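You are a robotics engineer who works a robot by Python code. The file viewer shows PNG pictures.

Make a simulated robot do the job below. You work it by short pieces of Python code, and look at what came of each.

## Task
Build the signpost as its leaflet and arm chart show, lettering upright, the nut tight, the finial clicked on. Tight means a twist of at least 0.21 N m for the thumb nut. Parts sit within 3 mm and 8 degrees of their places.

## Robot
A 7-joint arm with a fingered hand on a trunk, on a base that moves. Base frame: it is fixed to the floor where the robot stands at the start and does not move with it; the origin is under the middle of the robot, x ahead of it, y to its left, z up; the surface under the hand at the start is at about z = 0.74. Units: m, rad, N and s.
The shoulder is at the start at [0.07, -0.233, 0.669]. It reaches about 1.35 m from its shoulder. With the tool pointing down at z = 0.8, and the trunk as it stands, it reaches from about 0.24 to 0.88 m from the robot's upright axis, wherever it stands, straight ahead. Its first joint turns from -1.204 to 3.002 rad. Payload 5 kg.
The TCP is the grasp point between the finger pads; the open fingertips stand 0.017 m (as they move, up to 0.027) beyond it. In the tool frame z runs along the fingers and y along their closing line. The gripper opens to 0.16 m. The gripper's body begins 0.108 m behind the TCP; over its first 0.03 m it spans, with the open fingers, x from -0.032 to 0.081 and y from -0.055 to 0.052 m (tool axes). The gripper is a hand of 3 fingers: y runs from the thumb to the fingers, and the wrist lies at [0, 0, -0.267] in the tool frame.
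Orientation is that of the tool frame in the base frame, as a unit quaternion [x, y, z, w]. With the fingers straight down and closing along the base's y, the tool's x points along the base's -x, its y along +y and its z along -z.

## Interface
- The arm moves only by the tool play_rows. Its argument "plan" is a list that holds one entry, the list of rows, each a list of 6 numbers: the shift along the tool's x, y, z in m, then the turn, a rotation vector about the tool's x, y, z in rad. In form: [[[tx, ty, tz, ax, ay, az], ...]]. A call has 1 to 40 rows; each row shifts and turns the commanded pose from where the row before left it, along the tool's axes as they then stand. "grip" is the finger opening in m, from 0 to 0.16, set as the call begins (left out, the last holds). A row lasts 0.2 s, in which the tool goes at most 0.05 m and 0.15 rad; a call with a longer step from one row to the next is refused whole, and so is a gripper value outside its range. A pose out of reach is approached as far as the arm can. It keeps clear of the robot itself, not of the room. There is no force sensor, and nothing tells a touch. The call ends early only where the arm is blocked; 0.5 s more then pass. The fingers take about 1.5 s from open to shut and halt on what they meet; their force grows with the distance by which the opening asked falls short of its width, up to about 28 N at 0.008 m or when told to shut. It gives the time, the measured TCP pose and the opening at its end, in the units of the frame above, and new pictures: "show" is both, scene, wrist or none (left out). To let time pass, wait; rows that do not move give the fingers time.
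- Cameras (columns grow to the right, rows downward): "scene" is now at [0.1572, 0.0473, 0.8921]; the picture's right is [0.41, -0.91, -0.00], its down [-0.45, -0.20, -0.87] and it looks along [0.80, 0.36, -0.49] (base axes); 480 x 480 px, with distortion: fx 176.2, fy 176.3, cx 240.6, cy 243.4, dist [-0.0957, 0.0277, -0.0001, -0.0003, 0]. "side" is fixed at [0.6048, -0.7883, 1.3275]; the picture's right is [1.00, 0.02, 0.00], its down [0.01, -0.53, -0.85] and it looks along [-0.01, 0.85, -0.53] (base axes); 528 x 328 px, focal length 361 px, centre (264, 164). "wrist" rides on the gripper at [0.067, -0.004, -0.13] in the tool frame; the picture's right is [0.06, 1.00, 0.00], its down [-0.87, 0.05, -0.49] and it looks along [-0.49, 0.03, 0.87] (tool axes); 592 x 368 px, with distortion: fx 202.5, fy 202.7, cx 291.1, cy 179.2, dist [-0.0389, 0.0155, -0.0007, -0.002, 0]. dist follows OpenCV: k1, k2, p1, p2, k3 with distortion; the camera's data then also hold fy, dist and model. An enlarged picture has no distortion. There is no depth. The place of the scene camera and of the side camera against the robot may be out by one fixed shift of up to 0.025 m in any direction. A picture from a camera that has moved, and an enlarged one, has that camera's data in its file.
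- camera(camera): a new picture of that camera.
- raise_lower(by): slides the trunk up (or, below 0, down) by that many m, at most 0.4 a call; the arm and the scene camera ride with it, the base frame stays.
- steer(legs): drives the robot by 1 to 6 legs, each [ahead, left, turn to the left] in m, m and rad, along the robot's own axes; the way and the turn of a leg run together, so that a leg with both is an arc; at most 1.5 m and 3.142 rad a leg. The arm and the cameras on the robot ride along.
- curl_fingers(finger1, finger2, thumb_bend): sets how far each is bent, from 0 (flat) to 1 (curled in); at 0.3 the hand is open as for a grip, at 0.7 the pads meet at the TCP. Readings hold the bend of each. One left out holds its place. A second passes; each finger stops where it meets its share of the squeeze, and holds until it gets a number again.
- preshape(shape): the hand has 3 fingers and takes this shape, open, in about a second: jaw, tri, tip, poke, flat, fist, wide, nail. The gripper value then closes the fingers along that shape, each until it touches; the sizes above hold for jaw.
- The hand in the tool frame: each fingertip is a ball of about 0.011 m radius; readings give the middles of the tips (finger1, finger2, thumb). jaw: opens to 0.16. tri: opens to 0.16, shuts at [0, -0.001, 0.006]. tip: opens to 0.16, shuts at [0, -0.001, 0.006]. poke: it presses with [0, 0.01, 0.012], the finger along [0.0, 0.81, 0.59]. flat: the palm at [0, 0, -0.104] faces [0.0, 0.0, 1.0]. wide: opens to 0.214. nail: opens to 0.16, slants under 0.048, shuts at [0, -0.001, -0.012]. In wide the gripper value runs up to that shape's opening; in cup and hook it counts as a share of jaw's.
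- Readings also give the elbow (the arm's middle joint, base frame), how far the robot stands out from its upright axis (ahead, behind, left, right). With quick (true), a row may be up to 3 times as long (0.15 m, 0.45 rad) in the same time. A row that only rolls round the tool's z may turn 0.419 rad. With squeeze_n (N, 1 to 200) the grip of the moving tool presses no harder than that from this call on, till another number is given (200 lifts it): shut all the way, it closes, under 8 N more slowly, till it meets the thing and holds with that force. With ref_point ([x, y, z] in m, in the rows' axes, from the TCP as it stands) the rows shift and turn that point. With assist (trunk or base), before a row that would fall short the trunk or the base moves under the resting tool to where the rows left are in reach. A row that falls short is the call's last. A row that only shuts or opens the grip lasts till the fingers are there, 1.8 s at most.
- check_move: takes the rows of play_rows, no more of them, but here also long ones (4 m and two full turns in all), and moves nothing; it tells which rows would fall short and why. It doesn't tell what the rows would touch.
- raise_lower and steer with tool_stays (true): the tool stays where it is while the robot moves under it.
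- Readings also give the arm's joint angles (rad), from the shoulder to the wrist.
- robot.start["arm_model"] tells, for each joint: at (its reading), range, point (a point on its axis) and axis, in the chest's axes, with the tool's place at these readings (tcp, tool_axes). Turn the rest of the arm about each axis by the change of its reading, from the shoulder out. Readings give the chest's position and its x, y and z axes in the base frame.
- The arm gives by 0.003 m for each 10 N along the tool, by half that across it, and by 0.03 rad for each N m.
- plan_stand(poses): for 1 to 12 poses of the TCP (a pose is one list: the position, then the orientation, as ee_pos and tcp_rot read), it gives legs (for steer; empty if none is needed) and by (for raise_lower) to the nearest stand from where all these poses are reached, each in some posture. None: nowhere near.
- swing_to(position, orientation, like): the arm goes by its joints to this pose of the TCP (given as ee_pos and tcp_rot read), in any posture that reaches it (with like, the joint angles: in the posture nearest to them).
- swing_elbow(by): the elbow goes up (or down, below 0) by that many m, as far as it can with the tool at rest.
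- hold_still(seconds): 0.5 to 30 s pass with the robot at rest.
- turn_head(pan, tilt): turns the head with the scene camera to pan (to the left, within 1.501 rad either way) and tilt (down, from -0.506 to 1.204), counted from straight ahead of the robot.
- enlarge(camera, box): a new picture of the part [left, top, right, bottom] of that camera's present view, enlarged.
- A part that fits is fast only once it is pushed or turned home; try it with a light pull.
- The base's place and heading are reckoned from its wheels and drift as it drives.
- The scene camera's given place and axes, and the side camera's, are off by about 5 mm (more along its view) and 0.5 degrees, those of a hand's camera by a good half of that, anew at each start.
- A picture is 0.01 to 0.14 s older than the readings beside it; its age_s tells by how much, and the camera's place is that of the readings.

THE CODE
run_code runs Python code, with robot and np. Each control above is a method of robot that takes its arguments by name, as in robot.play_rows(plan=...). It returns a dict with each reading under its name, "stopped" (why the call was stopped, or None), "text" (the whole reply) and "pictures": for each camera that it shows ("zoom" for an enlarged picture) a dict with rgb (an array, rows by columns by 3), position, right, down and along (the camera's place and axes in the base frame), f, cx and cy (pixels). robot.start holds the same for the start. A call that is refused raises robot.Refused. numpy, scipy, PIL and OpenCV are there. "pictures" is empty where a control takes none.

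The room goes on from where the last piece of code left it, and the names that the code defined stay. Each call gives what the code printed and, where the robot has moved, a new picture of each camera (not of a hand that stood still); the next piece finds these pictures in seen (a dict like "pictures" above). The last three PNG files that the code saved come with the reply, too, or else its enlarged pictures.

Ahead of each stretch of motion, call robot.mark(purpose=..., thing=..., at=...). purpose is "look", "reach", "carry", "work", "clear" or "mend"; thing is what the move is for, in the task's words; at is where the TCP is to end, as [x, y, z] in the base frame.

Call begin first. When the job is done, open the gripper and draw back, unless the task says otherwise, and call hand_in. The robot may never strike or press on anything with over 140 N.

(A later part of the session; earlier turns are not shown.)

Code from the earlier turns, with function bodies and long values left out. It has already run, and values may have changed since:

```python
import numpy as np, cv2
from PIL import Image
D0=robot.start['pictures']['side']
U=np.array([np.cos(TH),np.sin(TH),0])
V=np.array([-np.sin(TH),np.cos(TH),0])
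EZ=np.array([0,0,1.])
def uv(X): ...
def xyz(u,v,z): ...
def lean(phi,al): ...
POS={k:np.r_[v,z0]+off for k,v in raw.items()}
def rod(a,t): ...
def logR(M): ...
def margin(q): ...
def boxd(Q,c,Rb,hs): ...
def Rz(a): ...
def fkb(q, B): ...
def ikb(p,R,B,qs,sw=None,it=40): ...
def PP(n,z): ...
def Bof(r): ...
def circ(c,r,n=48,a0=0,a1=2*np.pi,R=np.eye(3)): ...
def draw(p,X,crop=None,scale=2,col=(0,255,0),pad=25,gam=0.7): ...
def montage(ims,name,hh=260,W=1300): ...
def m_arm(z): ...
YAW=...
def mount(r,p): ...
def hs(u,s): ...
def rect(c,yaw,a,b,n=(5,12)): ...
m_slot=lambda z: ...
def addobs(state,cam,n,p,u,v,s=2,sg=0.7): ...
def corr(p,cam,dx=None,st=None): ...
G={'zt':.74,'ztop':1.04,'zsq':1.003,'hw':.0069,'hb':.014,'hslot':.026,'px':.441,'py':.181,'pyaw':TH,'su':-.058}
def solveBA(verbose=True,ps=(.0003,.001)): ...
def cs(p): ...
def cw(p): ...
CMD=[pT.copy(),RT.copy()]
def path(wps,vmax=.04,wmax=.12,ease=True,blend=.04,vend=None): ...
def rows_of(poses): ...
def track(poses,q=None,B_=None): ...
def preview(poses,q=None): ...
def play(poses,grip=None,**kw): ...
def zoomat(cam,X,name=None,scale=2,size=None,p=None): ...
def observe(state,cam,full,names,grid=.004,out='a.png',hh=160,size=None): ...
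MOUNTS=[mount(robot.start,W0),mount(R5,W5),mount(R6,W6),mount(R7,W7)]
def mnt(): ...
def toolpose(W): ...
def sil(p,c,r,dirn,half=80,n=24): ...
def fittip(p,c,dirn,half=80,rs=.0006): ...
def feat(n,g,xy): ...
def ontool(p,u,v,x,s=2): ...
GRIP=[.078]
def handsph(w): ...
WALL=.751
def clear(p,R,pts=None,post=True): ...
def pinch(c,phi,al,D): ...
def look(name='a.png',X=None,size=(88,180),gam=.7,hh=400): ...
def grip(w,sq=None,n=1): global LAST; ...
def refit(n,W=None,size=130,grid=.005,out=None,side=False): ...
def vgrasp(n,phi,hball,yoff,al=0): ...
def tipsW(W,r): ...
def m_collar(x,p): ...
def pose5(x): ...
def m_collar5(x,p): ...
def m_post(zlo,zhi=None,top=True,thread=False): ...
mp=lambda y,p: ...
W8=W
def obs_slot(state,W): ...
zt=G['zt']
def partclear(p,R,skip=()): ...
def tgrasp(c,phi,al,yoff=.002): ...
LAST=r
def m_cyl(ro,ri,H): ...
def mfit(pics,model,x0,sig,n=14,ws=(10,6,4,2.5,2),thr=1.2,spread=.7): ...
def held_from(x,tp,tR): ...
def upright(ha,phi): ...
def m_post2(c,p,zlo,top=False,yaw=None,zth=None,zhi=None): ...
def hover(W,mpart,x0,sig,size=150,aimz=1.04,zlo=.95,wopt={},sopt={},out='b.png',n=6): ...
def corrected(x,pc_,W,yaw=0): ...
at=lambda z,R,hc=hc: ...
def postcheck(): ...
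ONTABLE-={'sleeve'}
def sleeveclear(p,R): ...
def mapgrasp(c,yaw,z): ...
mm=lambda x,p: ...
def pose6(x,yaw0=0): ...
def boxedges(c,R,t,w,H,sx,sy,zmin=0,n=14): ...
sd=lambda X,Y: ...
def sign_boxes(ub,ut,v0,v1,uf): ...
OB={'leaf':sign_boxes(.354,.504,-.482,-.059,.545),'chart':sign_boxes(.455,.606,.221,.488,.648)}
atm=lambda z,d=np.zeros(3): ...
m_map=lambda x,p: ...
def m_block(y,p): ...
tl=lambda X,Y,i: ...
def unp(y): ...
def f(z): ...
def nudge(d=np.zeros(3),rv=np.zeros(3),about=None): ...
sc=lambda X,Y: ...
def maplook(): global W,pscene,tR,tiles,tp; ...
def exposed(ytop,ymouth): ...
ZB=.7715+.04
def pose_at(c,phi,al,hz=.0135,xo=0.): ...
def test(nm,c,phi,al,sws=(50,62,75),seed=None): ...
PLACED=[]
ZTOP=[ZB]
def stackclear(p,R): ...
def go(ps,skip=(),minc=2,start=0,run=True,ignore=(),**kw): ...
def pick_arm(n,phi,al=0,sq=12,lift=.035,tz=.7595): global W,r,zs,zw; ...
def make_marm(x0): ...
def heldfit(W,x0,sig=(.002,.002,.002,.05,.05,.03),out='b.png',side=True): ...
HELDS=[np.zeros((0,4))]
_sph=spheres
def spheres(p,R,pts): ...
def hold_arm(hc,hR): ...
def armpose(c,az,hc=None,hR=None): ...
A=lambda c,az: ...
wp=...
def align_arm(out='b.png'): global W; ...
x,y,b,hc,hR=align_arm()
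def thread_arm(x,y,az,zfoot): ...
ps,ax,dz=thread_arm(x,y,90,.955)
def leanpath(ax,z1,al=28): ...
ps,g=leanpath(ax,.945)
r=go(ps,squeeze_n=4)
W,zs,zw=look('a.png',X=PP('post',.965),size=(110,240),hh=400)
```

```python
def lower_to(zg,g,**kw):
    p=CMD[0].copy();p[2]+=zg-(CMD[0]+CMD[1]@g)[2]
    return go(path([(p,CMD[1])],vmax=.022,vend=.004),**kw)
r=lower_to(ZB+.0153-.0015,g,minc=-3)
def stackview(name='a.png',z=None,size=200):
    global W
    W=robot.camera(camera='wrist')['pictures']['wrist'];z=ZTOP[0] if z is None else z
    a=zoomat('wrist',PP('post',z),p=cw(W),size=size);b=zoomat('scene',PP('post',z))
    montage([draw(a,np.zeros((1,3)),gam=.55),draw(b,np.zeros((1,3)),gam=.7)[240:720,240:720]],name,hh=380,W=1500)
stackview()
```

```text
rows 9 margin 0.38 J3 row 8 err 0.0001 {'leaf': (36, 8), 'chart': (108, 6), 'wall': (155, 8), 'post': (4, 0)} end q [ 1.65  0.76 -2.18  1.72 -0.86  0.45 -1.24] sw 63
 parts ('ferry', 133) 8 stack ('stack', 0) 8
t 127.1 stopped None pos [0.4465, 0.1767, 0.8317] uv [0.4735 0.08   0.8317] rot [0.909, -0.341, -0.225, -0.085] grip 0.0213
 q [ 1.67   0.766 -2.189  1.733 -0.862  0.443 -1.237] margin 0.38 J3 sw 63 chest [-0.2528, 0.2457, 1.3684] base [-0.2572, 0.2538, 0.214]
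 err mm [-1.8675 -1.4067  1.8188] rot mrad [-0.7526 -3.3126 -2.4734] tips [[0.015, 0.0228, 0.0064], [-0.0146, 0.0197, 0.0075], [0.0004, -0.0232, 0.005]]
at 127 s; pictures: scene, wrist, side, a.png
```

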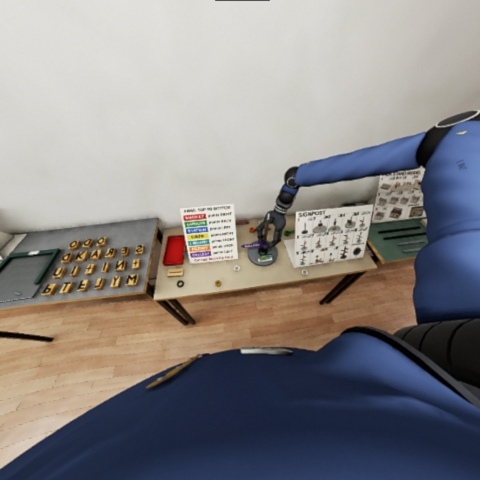

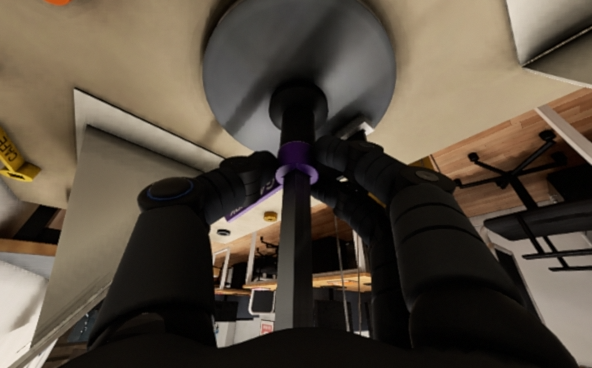

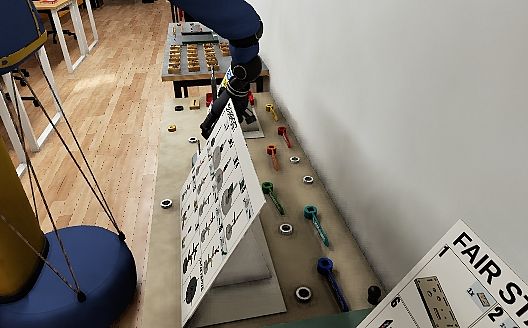

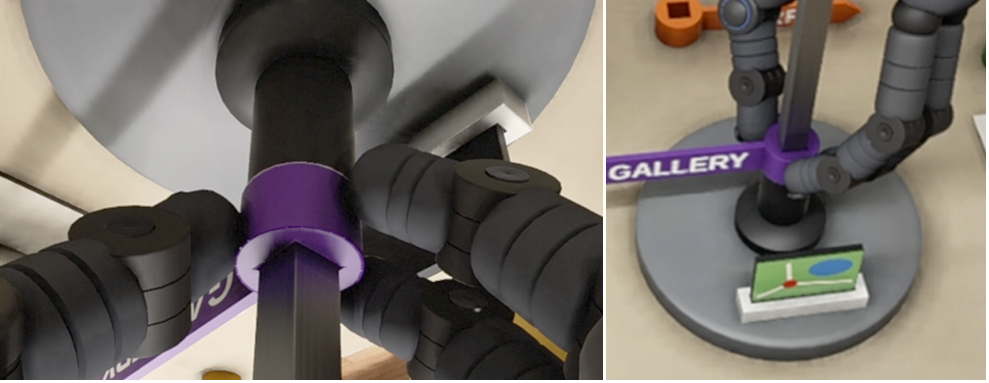

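```python
PLACED.append((ZB,90));ZTOP[0]=ZB+.02
tp,tR=toolpose(W8);p=cw(W8)
print('thumb knuckle',ontool(p,118,203,.017,1),'distal',ontool(p,196,163,.014,1),'f1 distal',ontool(p,391,154,.028,1),'knuckle',ontool(p,478,187,.031,1))
tp,tR=toolpose(W);p=cw(W);print('tip shape w=.021: thumb knuckle',ontool(p,168,191,.017,1),'distal',ontool(p,240,162,.014,1),'f1 distal',ontool(p,351,145,.028,1),'knuckle',ontool(p,427,175,.031,1))
SHAPE=['tip'];_hs=handsph
def handsph(w):
    H=_hs(w)
    if SHAPE[0]=='nail':
        yt=w/2+.011;k=.043-w;L=[]
        for x in(.0155,-.0155):
            a=np.array([[x,yt,-.011,.0105],[x,yt+.023,-.026,.013],[x,.064-.25*k,-.064,.0145],[x,.038,-.105,.015]]);L+=[a[0],a[1],a[2],a[3],(a[1]+a[2])/2,(a[2]+a[3])/2]
        a=np.array([[0,-yt-.001,-.012,.012],[0,-(yt+.028),-.025,.015],[0,-(.081-.25*k),-.062,.017],[0,-.038,-.105,.016]]);L+=[a[0],a[1],a[2],a[3],(a[1]+a[2])/2,(a[2]+a[3])/2]
        H[:18]=np.array(L)
    return H
def ringpose(n,phi,al,h=.0005):
    R=lean(phi,al);return np.r_[POS[n][:2],zt+h]-R@[0,.001,0],R
SHAPE[0]='nail';GRIP[0]=.039
for n,opts in(('ringC',[(180,3),(180,5),(190,4)]),('ringD',[(180,4),(180,6),(172,6)]),('ringA',[(270,0),(250,0),(290,0),(315,0)]),('ringB',[(270,0),(300,0),(315,0),(330,0)]),('ringE',[(180,0),(210,0),(240,0)]),('ringF',[(180,0),(200,0)])):
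    for phi,al in opts:
        p,R=ringpose(n,phi,al);q,e=ikb(p,R,Bof(LAST),[1.7,.7,-2.2,1.5,-.8,.2,0],np.radians(62));print(n,phi,al,{k:int(v*1000) for k,v in clear(p,R,fkb(q,Bof(LAST))[2]).items()},partclear(p,R,[n]),'m %.2f'%margin(q).min())
SHAPE[0]='tip'
Image.fromarray(np.zeros((8,8,3),np.uint8)).save('a.png')
```

```text
thumb knuckle [ 0.017  -0.0682 -0.0685] distal [ 0.014  -0.0572 -0.0259] f1 distal [ 0.028   0.0468 -0.0318] knuckle [ 0.031   0.0626 -0.0676]
tip shape w=.021: thumb knuckle [ 0.017  -0.0547 -0.0591] distal [ 0.014  -0.0336 -0.0217] f1 distal [ 0.028   0.0284 -0.0216] knuckle [ 0.031   0.0479 -0.0601]
ringC 180 3 {'leaf': 135, 'chart': 149, 'wall': 8, 'post': 121} ('market', 10) m 0.44
ringC 180 5 {'leaf': 131, 'chart': 148, 'wall': 13, 'post': 116} ('market', 10) m 0.44
ringC 190 4 {'leaf': 122, 'chart': 151, 'wall': 9, 'post': 127} ('market', 7) m 0.44
ringD 180 4 {'leaf': 64, 'chart': 261, 'wall': 2, 'post': 191} ('ringC', 39) m 0.46
ringD 180 6 {'leaf': 58, 'chart': 261, 'wall': 7, 'post': 189} ('ringC', 39) m 0.46
ringD 172 6 {'leaf': 63, 'chart': 257, 'wall': 4, 'post': 178} ('ringC', 36) m 0.46
ringA 270 0 {'leaf': -17, 'chart': 434, 'wall': 53, 'post': 303} ('library', 0) m 0.46
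ringA 250 0 {'leaf': -18, 'chart': 434, 'wall': 58, 'post': 296} ('library', 4) m 0.46
ringA 290 0 {'leaf': -18, 'chart': 434, 'wall': 58, 'post': 303} ('library', 0) m 0.46
ringA 315 0 {'leaf': -10, 'chart': 433, 'wall': 71, 'post': 303} ('library', 2) m 0.46
ringB 270 0 {'leaf': -18, 'chart': 608, 'wall': 66, 'post': 450} ('station', -8) m 0.42
ringB 300 0 {'leaf': 2, 'chart': 608, 'wall': 76, 'post': 450} ('station', -3) m 0.42
ringB 315 0 {'leaf': 6, 'chart': 607, 'wall': 83, 'post': 450} ('station', -4) m 0.42
ringB 330 0 {'leaf': 2, 'chart': 597, 'wall': 71, 'post': 450} ('station', 3) m 0.42
ringE 180 0 {'leaf': 198, 'chart': 32, 'wall': 280, 'post': 81} ('nut', 49) m 0.35
ringE 210 0 {'leaf': 208, 'chart': 32, 'wall': 280, 'post': 66} ('nut', 46) m 0.35
ringE 240 0 {'leaf': 208, 'chart': 6, 'wall': 269, 'post': 84} ('nut', 45) m 0.35
ringF 180 0 {'leaf': 12, 'chart': 285, 'wall': 359, 'post': 167} ('gardens', 231) m 0.33
ringF 200 0 {'leaf': 10, 'chart': 294, 'wall': 359, 'post': 183} ('gardens', 230) m 0.33
at 127 s; pictures: a.png
```

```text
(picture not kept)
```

```python
def release(thing,w=.043):
    l=CMD[1][:,0]*[1,1,0];l/=np.linalg.norm(l)
    robot.mark(purpose='clear',thing=thing,at=[float(v) for v in CMD[0]+.045*l+[0,0,.02]])
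    r=grip(w,12);GRIP[0]=w;HELDS[0]=np.zeros((0,4));return (CMD[0]+.045*l+[0,0,.015],CMD[1].copy())
w1=release('GALLERY arm')
pg,Rg=ringpose('ringC',180,4)
robot.mark(purpose='reach',thing='white ring',at=[float(v) for v in pg])
ps=path([w1,(xyz(.60,.06,.86),lean(250,12)),(pg+xyz(-.01,0,.085),Rg),(pg+[0,0,.05],Rg)],vmax=.035,wmax=.14,blend=.02,vend=.012)
r=go(ps,start=1)
if r:
    GRIP[0]=.16;print('open hand',clear(*CMD),partclear(*CMD,['ringC']));GRIP[0]=.043
```

```text
grip 0.0423 t 128.3 bend [0.59, 0.59, 0.6] tips [[0.0151, 0.0327, 0.0062], [-0.0148, 0.0319, 0.0063], [-0.0002, -0.0344, 0.0053]] err [-1.5675 -0.2067  0.9188]
rows 21 margin 0.32 J3 row 20 err 0.0000 {'leaf': (14, 1), 'chart': (117, 0), 'wall': (10, 20), 'post': (11, 0)} end q [ 1.64  0.48 -2.25  1.34 -0.91  0.15  0.91] sw 56
 parts ('ringC', 29) 20 stack ('stack', 17) 2
t 132.9 stopped None pos [0.6807, 0.1863, 0.7913] uv [0.7046 0.0407 0.7913] rot [-0.103, 0.994, 0.005, 0.035] grip 0.0438
 q [ 1.473  0.562 -1.876  1.299 -1.15  -0.038  0.757] margin 0.32 J5 sw 75 chest [-0.2522, 0.2477, 1.3689] base [-0.2572, 0.2538, 0.214]
 err mm [-0.995   0.4961  1.269 ] rot mrad [ 2.8497 -0.2808 -2.8377] tips [[0.0151, 0.0327, 0.0062], [-0.0148, 0.0319, 0.0063], [-0.0003, -0.0336, 0.0039]]
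open hand {'leaf': np.float64(0.13570793883387167), 'chart': np.float64(0.12118914442550922), 'wall': np.float64(0.010933769722216389), 'post': np.float64(0.11937020392823637)} ('market', 16)
at 133 s; pictures: scene, wrist, side
```

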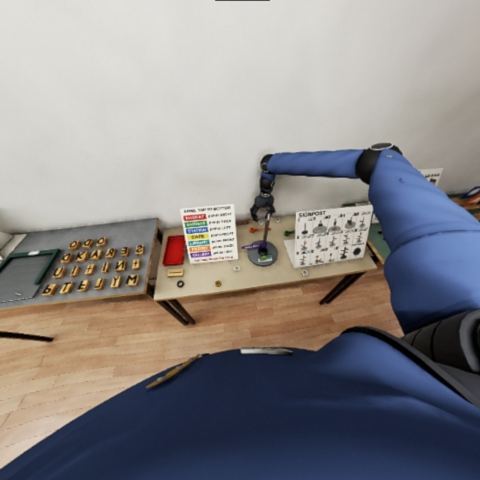

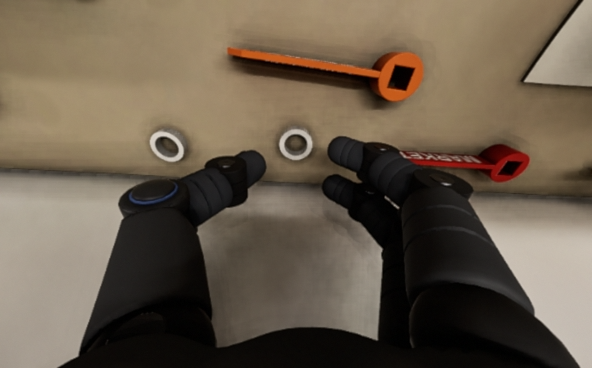

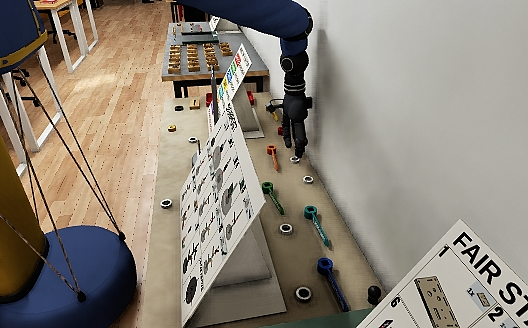

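```python
def measure_ring(n):
    global W
    W=robot.camera(camera='wrist')['pictures']['wrist'];MOUNTS.append(mount(LAST,W))
    x,q=refit(n,W,size=100,grid=.004);assert q[1]>.6;POS[n][:2]=x[:2]
    e=toolpose(W)[0]-CMD[0];print('toolerr',e*1000);return e
e=measure_ring('ringC')
r=robot.preshape(shape='nail');LAST=r;SHAPE[0]='nail';GRIP[0]=.039
pg,Rg=ringpose('ringC',180,4,.0005);pg=pg-e*[.4,.4,0]
p0=CMD[0].copy();ps=[(p0+(pg-p0)*k,Rg) for k in(.04,.1,.18,.28,.4,.55,.72,.87,.96,1)]
r=go(ps,['ringC'],grip=.039,squeeze_n=5)
W,zs,zw=look('a.png',X=POS['ringC']+[0,0,.008],size=(88,170),hh=400);print(tipsW(W,r)-POS['ringC'],toolpose(W)[0]-CMD[0])
```

```text
ringC [0.6826 0.1871 0.0148 0.0105] d mm [1.1 0.3] (0.13359067765346702, 1.0)
toolerr [-0.1853  0.0531  2.7641]
rows 10 margin 0.32 J5 row 0 err 0.0001 {'leaf': (119, 9), 'chart': (149, 0), 'wall': (9, 9), 'post': (119, 0)} end q [ 1.41  0.53 -1.89  1.23 -1.1  -0.05  0.72] sw 74
 parts ('market', 10) 9 stack ('stack', 127) 9
t 136.4 stopped None pos [0.6829, 0.1848, 0.7431] uv [0.7064 0.0388 0.7431] rot [-0.103, 0.994, 0.003, 0.034] grip 0.043
 q [ 1.422  0.532 -1.904  1.232 -1.093 -0.042  0.73 ] margin 0.37 J5 sw 73 chest [-0.2532, 0.2466, 1.3694] base [-0.2572, 0.2538, 0.214]
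 err mm [ 0.0676 -1.2916  3.069 ] rot mrad [-1.3351  1.2893 -2.9694] tips [[0.0149, 0.0269, -0.0128], [-0.0149, 0.0277, -0.0125], [0.0003, -0.0343, -0.0096]]
[[-0.02    0.0209  0.0148]
 [ 0.0089  0.0278  0.0166]
 [ 0.007  -0.036   0.0128]] [ 0.0007 -0.0013  0.0027]
at 136 s; pictures: scene, wrist, side, a.png
```

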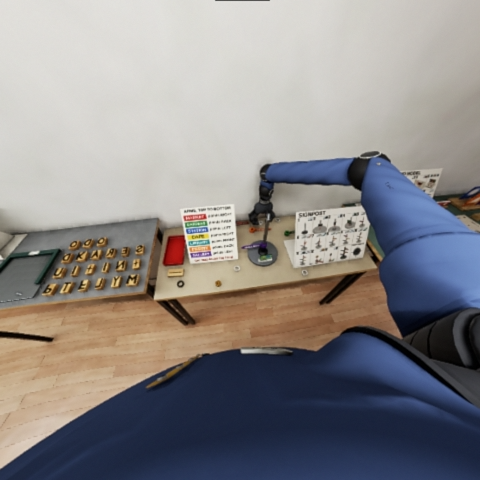

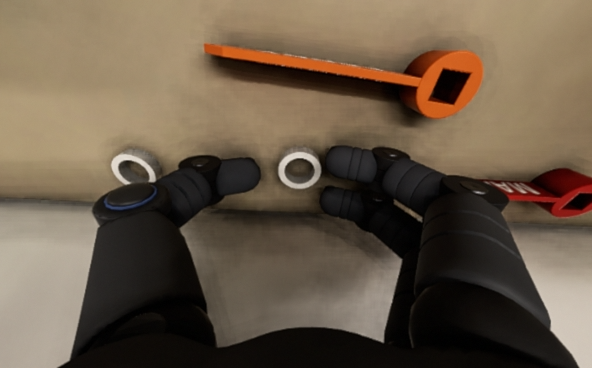

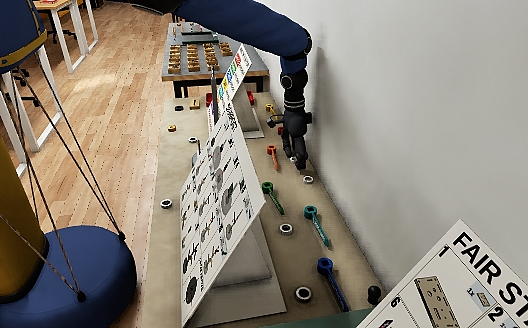

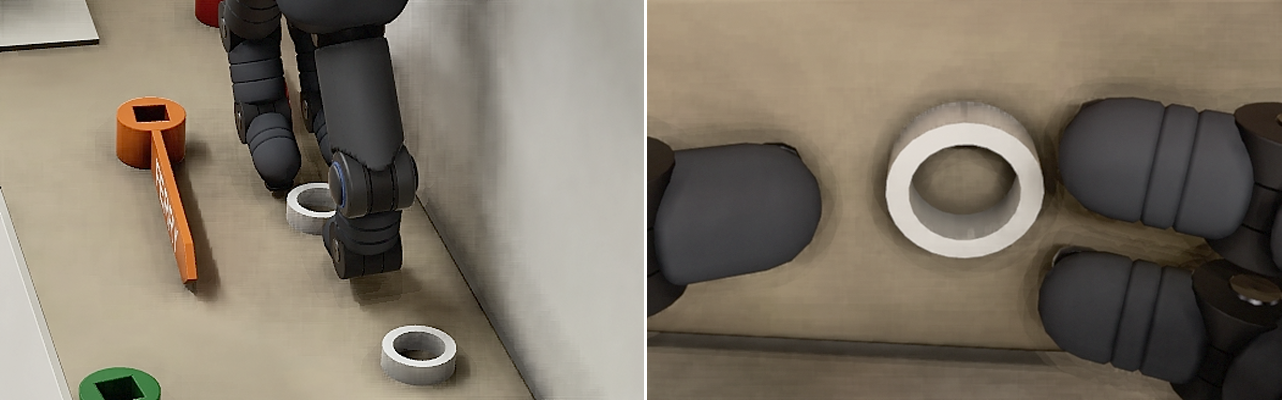

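```python
m_ringc=m_cyl(.01455,.0102,.008)
def ringfit(W,m=None,c0=None,out='b.png',H=.008):
    m=m_ringc if m is None else m;tp,tR=toolpose(W);c0=tp+tR@[0,0,.003] if c0 is None else c0
    pw=cw(zoomat('wrist',c0+[0,0,H/2],p=cw(W),size=100))
    x,q=mfit([pw],m,[*c0,0,0],[.002,.002,.002,.06,.06],n=8,ws=(14,8,4,2.5,2));hc,ha=held_from(x,tp,tR)
    print('ring',x[:3],'tilt',np.degrees(x[3:]),q,'foot in tool',hc,'axis',ha)
    if out: montage([draw(pw,m(x,pw)[0],False,gam=.6),draw(zoomat('side',c0,p=cs(D0)),np.zeros((1,3)),scale=3)[250:750,400:1200]],out,hh=330,W=1500)
    return x,hc,ha
def shut_lift(n,what='white ring',sq=5):
    global r,W
    r=grip(0.0,sq)
    robot.mark(purpose='carry',thing=what,at=[float(v) for v in PP('post',max(.948,ZTOP[0]))])
    r=play([(CMD[0]+[0,0,d],CMD[1]) for d in(.003,.008,.016,.024,.032)]);ONTABLE.discard(n)
    W=robot.camera(camera='wrist')['pictures']['wrist'];MOUNTS.append(mount(LAST,W))
shut_lift('ringC');x,hc,ha=ringfit(W)
```

```text
grip 0.0158 t 138.5 bend [0.72, 0.72, 0.53] tips [[0.0146, 0.0165, -0.012], [-0.0145, 0.0158, -0.011], [0.0004, -0.0249, -0.0131]] err [-1.1324 -0.6916  0.869 ]
t 139.9 stopped None pos [0.6817, 0.1844, 0.7714] uv [0.7051 0.0386 0.7714] rot [-0.103, 0.994, 0.005, 0.035] grip 0.0158
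 q [ 1.452  0.555 -1.885  1.278 -1.126 -0.044  0.745] margin 0.34 J5 sw 74 chest [-0.2523, 0.2477, 1.3698] base [-0.2572, 0.2538, 0.214]
 err mm [-1.1324 -1.6916 -0.631 ] rot mrad [ 2.8497 -0.2808 -2.8377] tips [[0.0146, 0.0165, -0.012], [-0.0145, 0.0158, -0.011], [0.0004, -0.0249, -0.0131]]
ring [0.6821 0.1825 0.7739] tilt [-1.9183  0.4396] (0.790383073737946, 0.5777777777777777) foot in tool [ 0.0001 -0.0023 -0.0016] axis [-0.0868  0.0327 -0.9957]
at 140 s; pictures: scene, wrist, side, b.png
```

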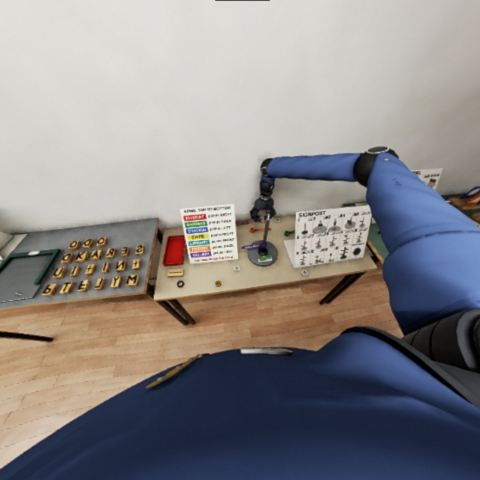

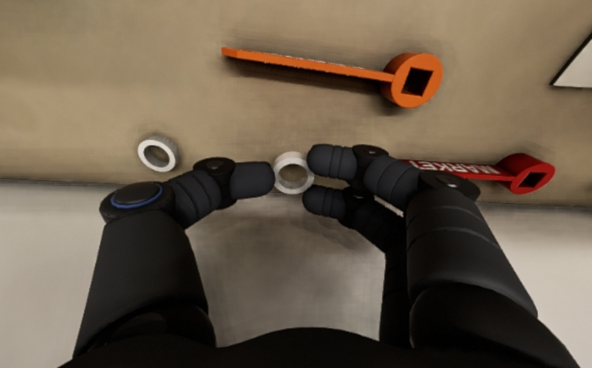

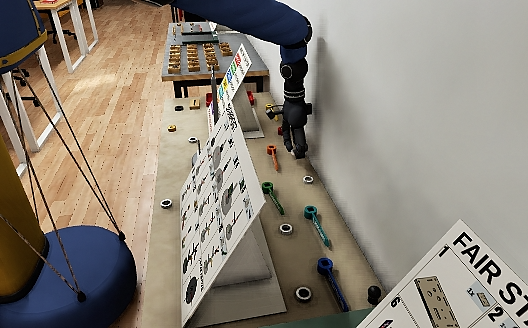

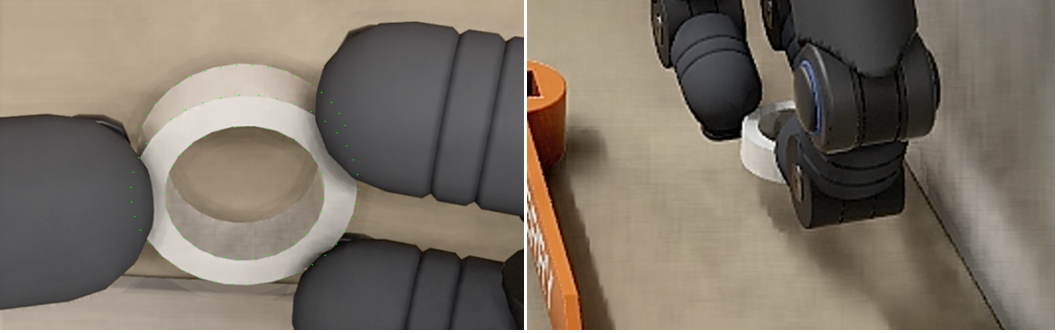

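```python
POS['post'][:2]=[.4443,.1794];POSTUV=uv(POS['post'])[:2];G['ztop']=1.045
def ring_to_post(hc,ha,phi,via=(),zf=1.024):
    R=upright(ha,phi);A=lambda z:(PP('post',z)-R@hc,R);GRIP[0]=.018
    wp=list(via)+[A(1.072),A(1.05)]
    ps=path(wp,vmax=.04,wmax=.14,blend=.025,vend=.01)+[A(z) for z in np.linspace(1.05,zf,5)[1:]]+[A(zf)]
    low=[np.linalg.norm((p+RR@hc-POS['post'])[:2]) for p,RR in ps if (p+RR@hc)[2]<1.052]
    print('near tip',np.round([d*1000 for d in low if d<.06],1))
    return go(ps,minc=-1,start=1)
hc=np.array([.0003,-.0023,.0003]);ha=np.array([-.078,.02,-.997]);ha/=np.linalg.norm(ha)
r=ring_to_post(hc,ha,182,[(xyz(.675,.045,.99),CMD[1]),(xyz(.56,.07,1.075),CMD[1])])
def align_ring(m=None,out='b.png',H=.008):
    global W
    m=m_ringc if m is None else m
    W=robot.camera(camera='wrist')['pictures']['wrist'];MOUNTS.append(mount(LAST,W));tp,tR=toolpose(W);c0=tp+tR@hc
    pw=cw(zoomat('wrist',c0+[0,0,H+.003],p=cw(W),size=100));ps_=cs(zoomat('side',c0,p=cs(D0)));a=tR@ha
    x,q=mfit([pw],m,[*c0,-a[1],a[0]],[.001,.001,.001,.03,.03],n=5,ws=(10,6,3,2))
    mt=lambda y,p:circ([y[0],y[1],y[2]],.003,32)
    y,q2=mfit([pw],mt,[*POS['post'][:2],G['ztop']],[.0012,.0012,.0004],n=6,ws=(5,3,2))
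    print('ring',x[:3],'tilt',np.degrees(x[3:]),q,'foot in tool',tR.T@(x[:3]-tp),'tip',y,q2,'\n ring-tip mm',(x[:2]-y[:2])*1000,'toolerr',(tp-CMD[0])*1000)
    montage([draw(pw,np.vstack([m(x,pw)[0],mt(y,None)[0]]),False,gam=.6),draw(ps_,np.vstack([m(x,ps_)[0],mt(y,None)[0]]),True,pad=25,scale=4)],out,hh=330,W=1500)
    return x,y
if r: x,y=align_ring()
```

```text
near tip [0. 0. 0. 0. 0. 0.]
rows 20 margin 0.02 J5 row 10 err 0.0001 {'leaf': (91, 18), 'chart': (117, 4), 'wall': (12, 0), 'post': (-2, 17)} end q [ 1.76  0.8  -1.79  2.1  -1.39  0.01  1.26] sw 81
 parts ('ferry', 48) 0 stack ('stack', 166) 1
NOT RUN, worst clearance -2.0465763052947996
at 140 s; pictures: none, as the robot has not moved
```

```python
def clear(p,R,pts=None,post=True):
    S=spheres(p,R,pts);Q=np.c_[S[:,:3]@U,S[:,:3]@V,S[:,2]];r=S[:,3];o={}
    for k in OB:o[k]=min((boxd(Q,*b)-r).min() for b in OB[k])
    o['wall']=(WALL-Q[:,0]-r).min()
    if post:
        d1=boxd(Q,np.r_[POSTUV,.876],np.eye(3),np.array([.0068,.0068,.136]))
        d2=np.hypot(np.maximum(np.linalg.norm(Q[:,:2]-POSTUV,axis=1)-.004,0),np.maximum(Q[:,2]-1.045,0))
        o['post']=(np.minimum(d1,d2)-r).min()
    return o
r=ring_to_post(hc,ha,182,[(xyz(.675,.045,.99),CMD[1]),(xyz(.56,.07,1.075),CMD[1])])
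if r: x,y=align_ring()
```

```text
near tip [0. 0. 0. 0. 0. 0.]
rows 20 margin 0.02 J5 row 10 err 0.0001 {'leaf': (91, 18), 'chart': (117, 4), 'wall': (12, 0), 'post': (2, 17)} end q [ 1.76  0.8  -1.79  2.1  -1.39  0.01  1.26] sw 81
 parts ('ferry', 48) 0 stack ('stack', 166) 1
t 144.1 stopped None pos [0.4439, 0.1804, 1.0247] uv [0.4717 0.0842 1.0247] rot [-0.122, 0.992, 0.013, 0.035] grip 0.0159
 q [ 1.944  0.756 -2.032  2.107 -1.23   0.061  1.281] margin 0.24 J5 sw 71 chest [-0.2534, 0.2471, 1.3688] base [-0.2572, 0.2538, 0.214]
 err mm [-0.1092 -1.2912  0.3316] rot mrad [-3.9832  4.5818 -0.4439] tips [[0.0146, 0.0165, -0.012], [-0.0154, 0.0144, -0.0117], [0.0006, -0.0257, -0.0127]]
ring [0.4446 0.1784 1.0252] tilt [2.334  0.7293] (0.7616188496916884, 0.6222222222222222) foot in tool [-0.0004 -0.0025 -0.0008] tip [0.4455 0.1789 1.0439] (0.21612795945425922, 0.90625) 
 ring-tip mm [-0.8723 -0.5587] toolerr [-0.3169 -0.9428  0.0904]
at 144 s; pictures: scene, wrist, side, b.png
```

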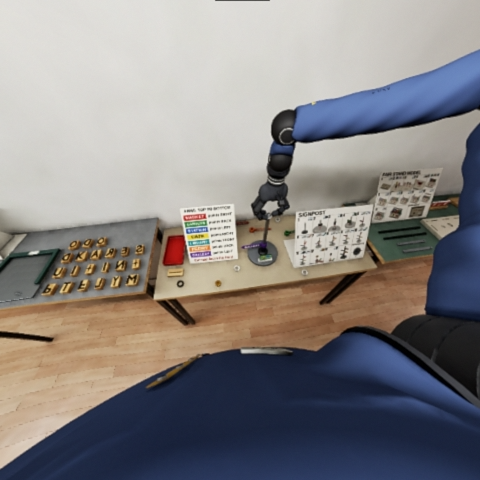

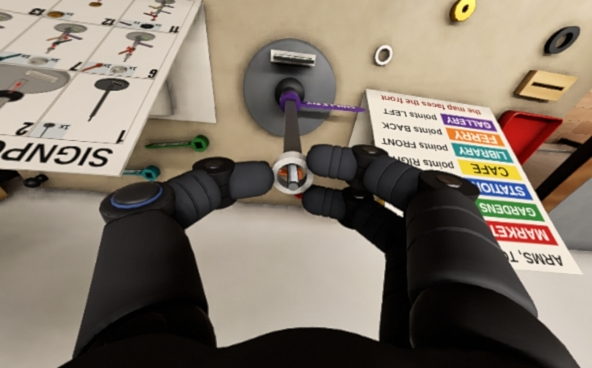

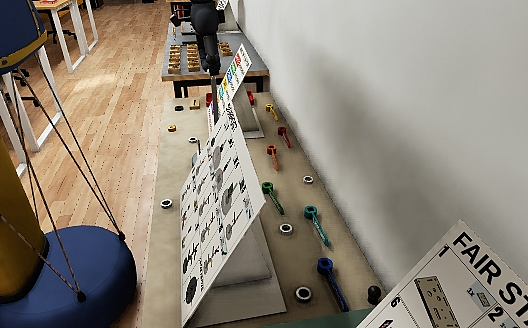

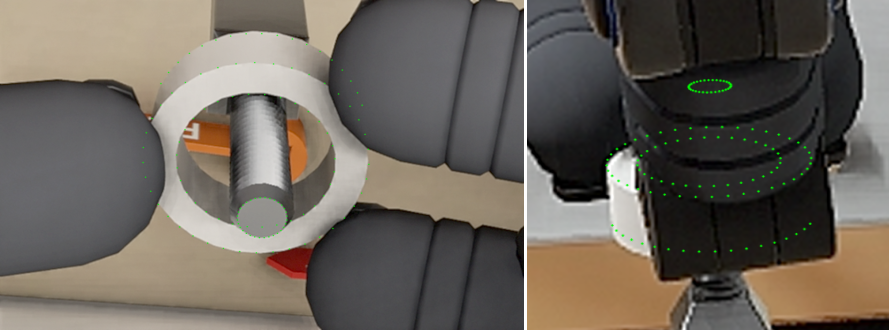

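```python
def ring_down(x,y,nxt='tip',what='white ring'):
    global r,LAST
    e=toolpose(W)[0]-CMD[0];d=np.r_[y[:2]-x[:2]+.3*e[:2],0]
    zs_=max(.950,ZTOP[0]+.001+hc[2]);p0=CMD[0]+d;z=p0[2]
    ps=[(p0+[0,0,-k],CMD[1]) for k in(.006,.014,.023) if z-k>zs_+.004];CM=ps[-1][0][2] if ps else z
    n=max(1,int(np.ceil((CM-zs_-.004)/.016)));ps+=[(np.r_[p0[:2],zz],CMD[1]) for zz in np.linspace(CM,zs_+.004,n+1)[1:]]+[(np.r_[p0[:2],zs_],CMD[1])]
    r=go(ps,minc=-2,ignore=('post','stack'));assert r
    robot.mark(purpose='clear',thing=what,at=[float(v) for v in PP('post',1.07)])
    if nxt!=SHAPE[0]: r=robot.preshape(shape=nxt);LAST=r;SHAPE[0]=nxt;GRIP[0]=.16
    else: r=grip(.04);GRIP[0]=.04
    ZTOP[0]+=.008
ring_down(x,y);stackview(size=130)
GRIP[0]=.043
for phi in(134,125):
    test('ferry',POS['ferry'],phi,0);test('post',PP('post',1.05),phi+94,0);test('post',PP('post',.93),phi+94,28);test('post',PP('post',ZTOP[0]),phi+94,28);print(partclear(*pose_at(POS['ferry'],phi,0),['ferry']),stackclear(*pose_at(PP('post',ZTOP[0]),phi+94,28)))
```

```text
rows 7 margin 0.25 J5 row 0 err 0.0001 {'leaf': (57, 6), 'chart': (115, 6), 'wall': (244, 0), 'post': (0, 3)} end q [ 1.83  0.74 -2.07  2.07 -1.15 -0.05  1.25] sw 69
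 parts ('ferry', 237) 6 stack ('stack', 118) 6
t 146.0 stopped None pos [0.4435, 0.183, 0.9517] uv [0.4719 0.0868 0.9517] rot [-0.122, 0.992, 0.013, 0.035] grip 0.0155
 q [ 1.847  0.737 -2.077  2.073 -1.159 -0.04   1.258] margin 0.31 J5 sw 69 chest [-0.2537, 0.2473, 1.3685] base [-0.2572, 0.2538, 0.214]
 err mm [-1.2864  1.0329  1.7   ] rot mrad [-3.9832  4.5818 -0.4439] tips [[0.0146, 0.0165, -0.012], [-0.015, 0.014, -0.0133], [0.0006, -0.0252, -0.0128]]
ferry z0.740 phi134 a0  | sw50 m0.21(J3) J5 -0.83 J6 0.18 J7 1.89 l155 c41 w43 p102 | sw62 m0.42(J3) J5 -1.00 J6 0.08 J7 1.79 l155 c41 w43 p102 | sw75 m0.29(J5) J5 -1.17 J6 -0.04 J7 1.69 l137 c41 w43 p102
post z1.050 phi228 a0  | sw50 m0.13(J3) J5 -0.93 J6 0.31 J7 0.52 l121 c176 w212 p24 | sw62 m0.33(J5) J5 -1.14 J6 0.25 J7 0.48 l121 c176 w212 p24 | sw75 m0.11(J5) J5 -1.36 J6 0.19 J7 0.44 l121 c176 w212 p24
post z0.930 phi228 a28  | sw50 m-0.07(J3) J5 -0.38 J6 -0.19 J7 0.28 l57 c135 w233 p14 | sw62 m0.18(J3) J5 -0.58 J6 -0.21 J7 0.23 l57 c135 w233 p14 | sw75 m0.31(J4) J5 -0.79 J6 -0.24 J7 0.18 l57 c135 w233 p14
post z0.840 phi228 a28  | sw50 m-0.01(J3) J5 -0.33 J6 -0.27 J7 0.17 l52 c109 w233 p14 | sw62 m0.26(J3) J5 -0.51 J6 -0.29 J7 0.11 l52 c109 w233 p14 | sw75 m0.39(J4) J5 -0.71 J6 -0.33 J7 0.05 l52 c109 w233 p14
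('market', 13) ('stack', 8)
ferry z0.740 phi125 a0  | sw50 m0.21(J3) J5 -0.83 J6 0.18 J7 2.05 l161 c36 w40 p95 | sw62 m0.42(J3) J5 -1.00 J6 0.08 J7 1.95 l159 c36 w40 p95 | sw75 m0.29(J5) J5 -1.17 J6 -0.04 J7 1.85 l137 c36 w40 p95
post z1.050 phi219 a0  | sw50 m0.13(J3) J5 -0.93 J6 0.31 J7 0.68 l117 c172 w220 p24 | sw62 m0.33(J5) J5 -1.14 J6 0.25 J7 0.63 l117 c172 w220 p24 | sw75 m0.11(J5) J5 -1.36 J6 0.19 J7 0.60 l117 c172 w220 p24
post z0.930 phi219 a28  | sw50 m-0.06(J3) J5 -0.42 J6 -0.29 J7 0.46 l54 c131 w244 p14 | sw62 m0.19(J3) J5 -0.61 J6 -0.31 J7 0.41 l54 c131 w244 p14 | sw75 m0.28(J4) J5 -0.82 J6 -0.34 J7 0.37 l54 c131 w244 p14
post z0.840 phi219 a28  | sw50 m0.00(J3) J5 -0.35 J6 -0.38 J7 0.35 l58 c106 w244 p14 | sw62 m0.26(J3) J5 -0.53 J6 -0.40 J7 0.29 l58 c106 w244 p14 | sw75 m0.36(J4) J5 -0.73 J6 -0.43 J7 0.22 l58 c106 w244 p14
('market', 11) ('stack', 8)
at 147 s; pictures: scene, wrist, side, a.png
```

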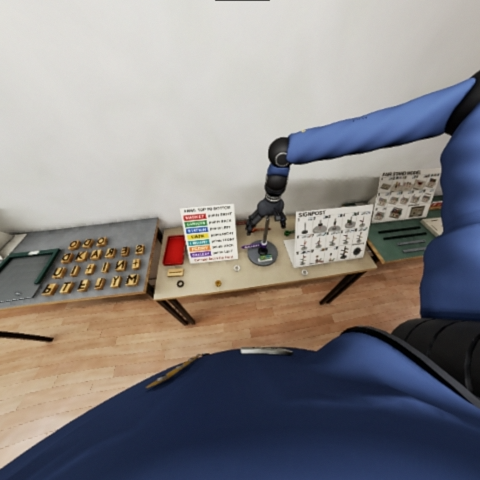

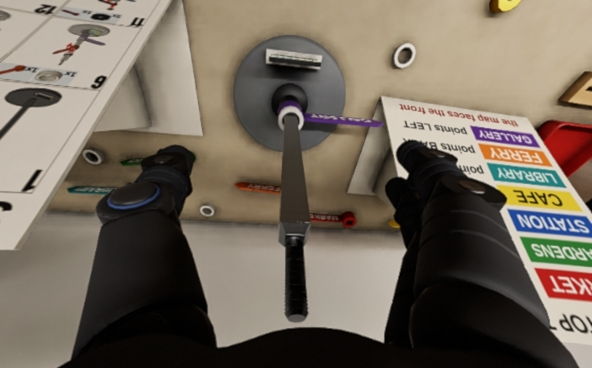

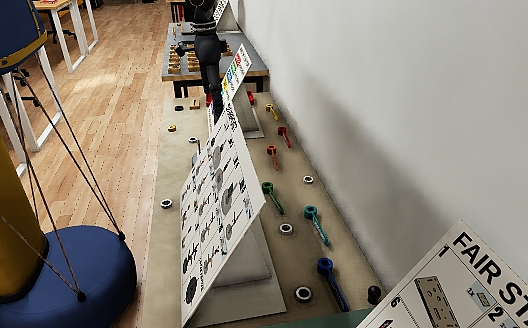

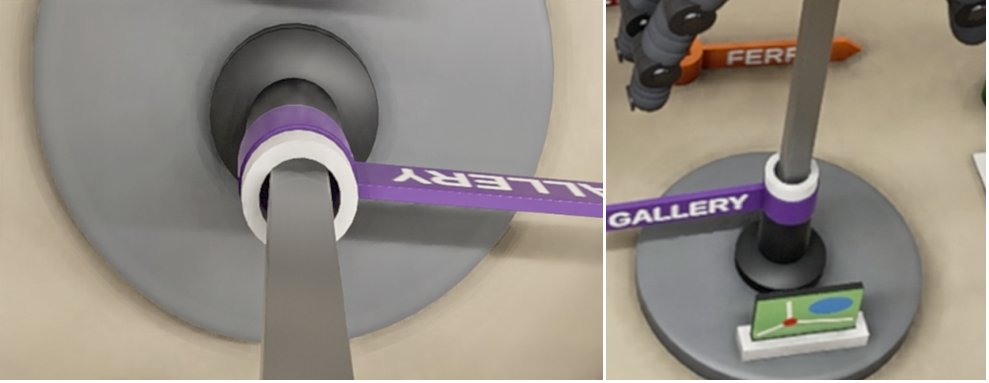

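```python
def go2(ps,skip,g0,g1,**kw):
    """check a path both with the opening it starts with (first rows) and the one it ends with"""
    GRIP[0]=g0;o=track(ps[:5]);c=min(min(a[2].values()) for a in o)*1000;c=min(c,min(stackclear(p,R)[1] for p,R in ps[:5]));print('early clearance',int(c));GRIP[0]=g1
    return go(ps,skip,grip=g1,**kw) if c>=kw.get('minc',2) else None
pg,Rg=pose_at(POS['ferry'],127,0,.0145)
robot.mark(purpose='reach',thing='FERRY arm',at=[float(v) for v in pg])
ps=path([(xyz(.55,.083,.965),lean(178,2)),(xyz(.635,.10,.90),lean(145,0)),(pg+[0,0,.07],Rg),(pg+[0,0,.04],Rg)],vmax=.035,wmax=.14,blend=.025,vend=.012)
r=go2(ps,['ferry'],.16,.043,squeeze_n=12)
if r:
    W=robot.camera(camera='wrist')['pictures']['wrist']
    pick_arm('ferry',127)
    tp,tR=toolpose(W);x,hc,hR=heldfit(W,[*(tp+tR@[0,.002,.0205]),0,0,YAW['ferry']])
```

```text
early clearance 9
rows 12 margin 0.28 J5 row 2 err 0.0001 {'leaf': (62, 1), 'chart': (30, 10), 'wall': (40, 11), 'post': (9, 0)} end q [ 1.6   0.48 -2.1   1.45 -1.06  0.09  1.92] sw 64
 parts ('market', 33) 11 stack ('stack', 90) 11
t 149.7 stopped None pos [0.6069, 0.2412, 0.8012] uv [0.6438 0.1097 0.8012] rot [0.352, 0.936, -0.003, 0.001] grip 0.0436
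 q [ 1.555  0.499 -2.007  1.442 -1.133  0.033  1.887] margin 0.33 J5 sw 69 chest [-0.2518, 0.2467, 1.372] base [-0.2572, 0.2538, 0.214]
 err mm [-0.1887  1.0552  1.669 ] rot mrad [-6.3204  0.2279 -3.829 ] tips [[0.0153, 0.0323, 0.0057], [-0.0152, 0.032, 0.0061], [0.0006, -0.0345, 0.0051]]
ferry [ 0.608   0.2416 -1.4379  0.0155  0.0073] d mm [-0.4 -0. ] (0.13145567104208075, 0.7717391304347826)
toolerr [0.6184 1.2353 0.694 ]
rows 4 margin 0.35 J5 row 0 err 0.0001 {'leaf': (150, 3), 'chart': (30, 0), 'wall': (40, 0), 'post': (95, 3)} end q [ 1.5   0.48 -2.02  1.4  -1.09  0.02  1.86] sw 69
 parts ('market', 12) 3 stack ('stack', 87) 1
t 150.9 stopped None pos [0.6054, 0.2404, 0.761] uv [0.6422 0.1093 0.761 ] rot [0.351, 0.936, -0.001, 0.001] grip 0.0439
 q [ 1.518  0.485 -2.032  1.408 -1.087  0.021  1.873] margin 0.38 J5 sw 68 chest [-0.2521, 0.247, 1.3665] base [-0.2572, 0.2538, 0.214]
 err mm [-1.0746  0.7601  1.5   ] rot mrad [-2.5747 -1.1733 -1.9563] tips [[0.0153, 0.0323, 0.0057], [-0.0152, 0.032, 0.0061], [0.0006, -0.0345, 0.0051]]
grip 0.0217 t 152.2 bend [0.64, 0.65, 0.65] tips [[0.0149, 0.0213, 0.0061], [-0.0148, 0.0207, 0.006], [-0.0011, -0.0229, 0.0049]] err [-1.0746  0.4601  1.7   ]
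t 153.3 stopped None pos [0.6058, 0.2389, 0.7938] uv [0.6422 0.1077 0.7938] rot [0.352, 0.936, -0.002, 0.0] grip 0.022
 q [ 1.555  0.501 -2.014  1.445 -1.124  0.031  1.888] margin 0.34 J5 sw 69 chest [-0.2529, 0.2478, 1.367] base [-0.2572, 0.2538, 0.214]
 err mm [-0.6746 -0.7399 -0.7   ] rot mrad [-3.7467  1.4008 -3.829 ] tips [[0.0149, 0.0213, 0.0061], [-0.0148, 0.0207, 0.006], [0.0003, -0.0223, 0.0053]]
arm [0.6094 0.2418 0.7738] tilt [-0.8124 -0.0325] yaw -94.09372969985746 (0.355165958772191, 0.5583333333333333) foot in tool [-0.0011  0.0027  0.0202] axis [ 0.0057  0.0082 -1.    ]
at 153 s; pictures: scene, wrist, side, a.png, b.png
```

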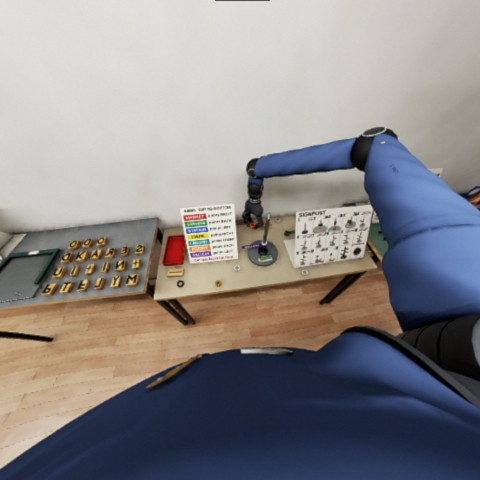

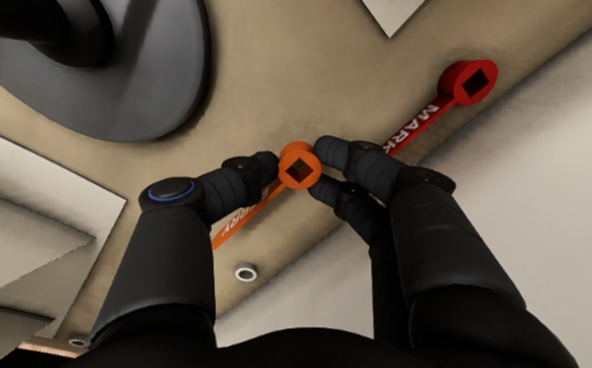

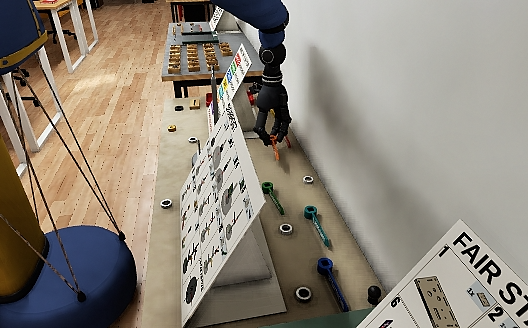

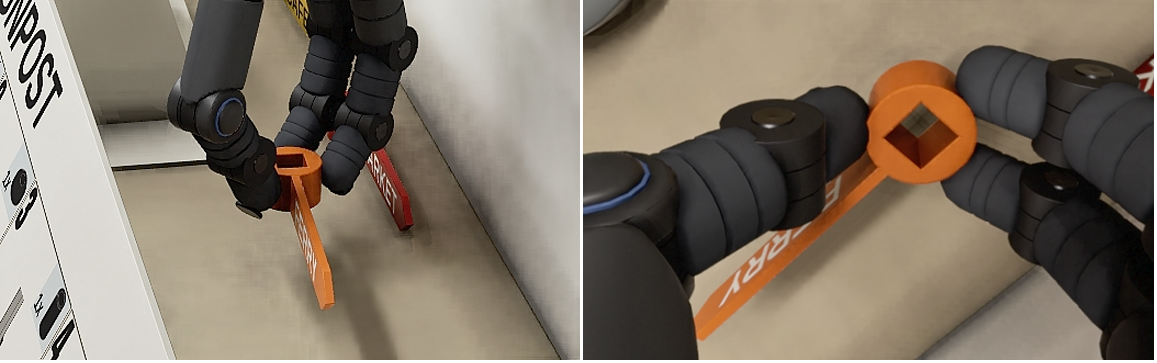

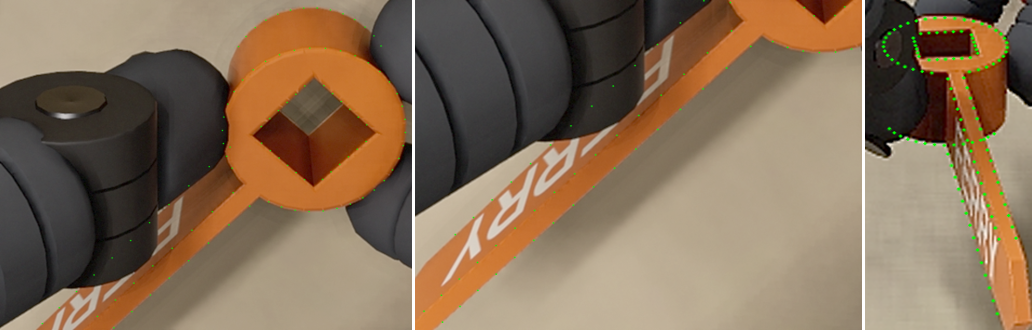

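```python
def arm_to_post(az,via,zf=1.018):
    hold_arm(hc,hR);GRIP[0]=.024;A=lambda c,a:armpose(c,a,hc,hR)
    wp=[A(*v) if len(v)==2 and np.isscalar(v[1]) else v for v in via]+[A(PP('post',1.072),az),A(PP('post',1.05),az)]
    ps=path(wp,vmax=.04,wmax=.14,blend=.022,vend=.01)+[A(PP('post',z),az) for z in np.linspace(1.05,zf,5)[1:]]+[A(PP('post',zf),az)]
    low=[np.linalg.norm((p+RR@hc-POS['post'])[:2]) for p,RR in ps if (p+RR@hc)[2]<1.052];print('near tip',np.round([d*1000 for d in low if d<.06],1))
    return go(ps,minc=1)
r=arm_to_post(360,[(xyz(.62,.10,.98),285),(xyz(.54,.09,1.07),335)])
if r: x,y,b,hc,hR=align_arm()
```

```text
near tip [0. 0. 0. 0. 0. 0.]
rows 23 margin 0.06 J5 row 15 err 0.0001 {'leaf': (110, 21), 'chart': (32, 0), 'wall': (46, 0), 'post': (10, 20)} end q [ 1.88  0.76 -1.91  2.04 -1.36  0.15  0.56] sw 76
 parts ('market', 49) 0 stack ('stack', 94) 0
t 158.0 stopped None pos [0.4451, 0.1767, 1.0394] uv [0.4721 0.0803 1.0394] rot [-0.44, 0.898, 0.003, -0.005] grip 0.0216
 q [ 2.012  0.71  -2.108  2.054 -1.21   0.19   0.586] margin 0.26 J5 sw 67 chest [-0.253, 0.2474, 1.3683] base [-0.2572, 0.2538, 0.214]
 err mm [-0.8679 -0.241   1.1763] rot mrad [ 0.4749  1.6583 -6.6864] tips [[0.0148, 0.021, 0.0059], [-0.0153, 0.0196, 0.0058], [0.0003, -0.0223, 0.0053]]
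arm foot [0.4453 0.1803 1.0183] tilt [ 0.1617 -0.5591] yaw -0.5526769000802053 (0.591100258712878, 0.4083333333333333) 
 tip [0.4454 0.18   1.0451] (0.16653027518088764, 0.9375) shank [0.4453 0.1798] 11.361451683184288 (0.32677044521241, 0.875) 
 hub-tip mm [-0.2233  0.1743] hub-shank [-0.1214  0.4436] toolerr [0.6267 0.4818 0.4903] [ 2.8307  1.0912 -5.7269] ee err [-0.8679 -0.241   1.1763]
at 158 s; pictures: scene, wrist, side, b.png
```

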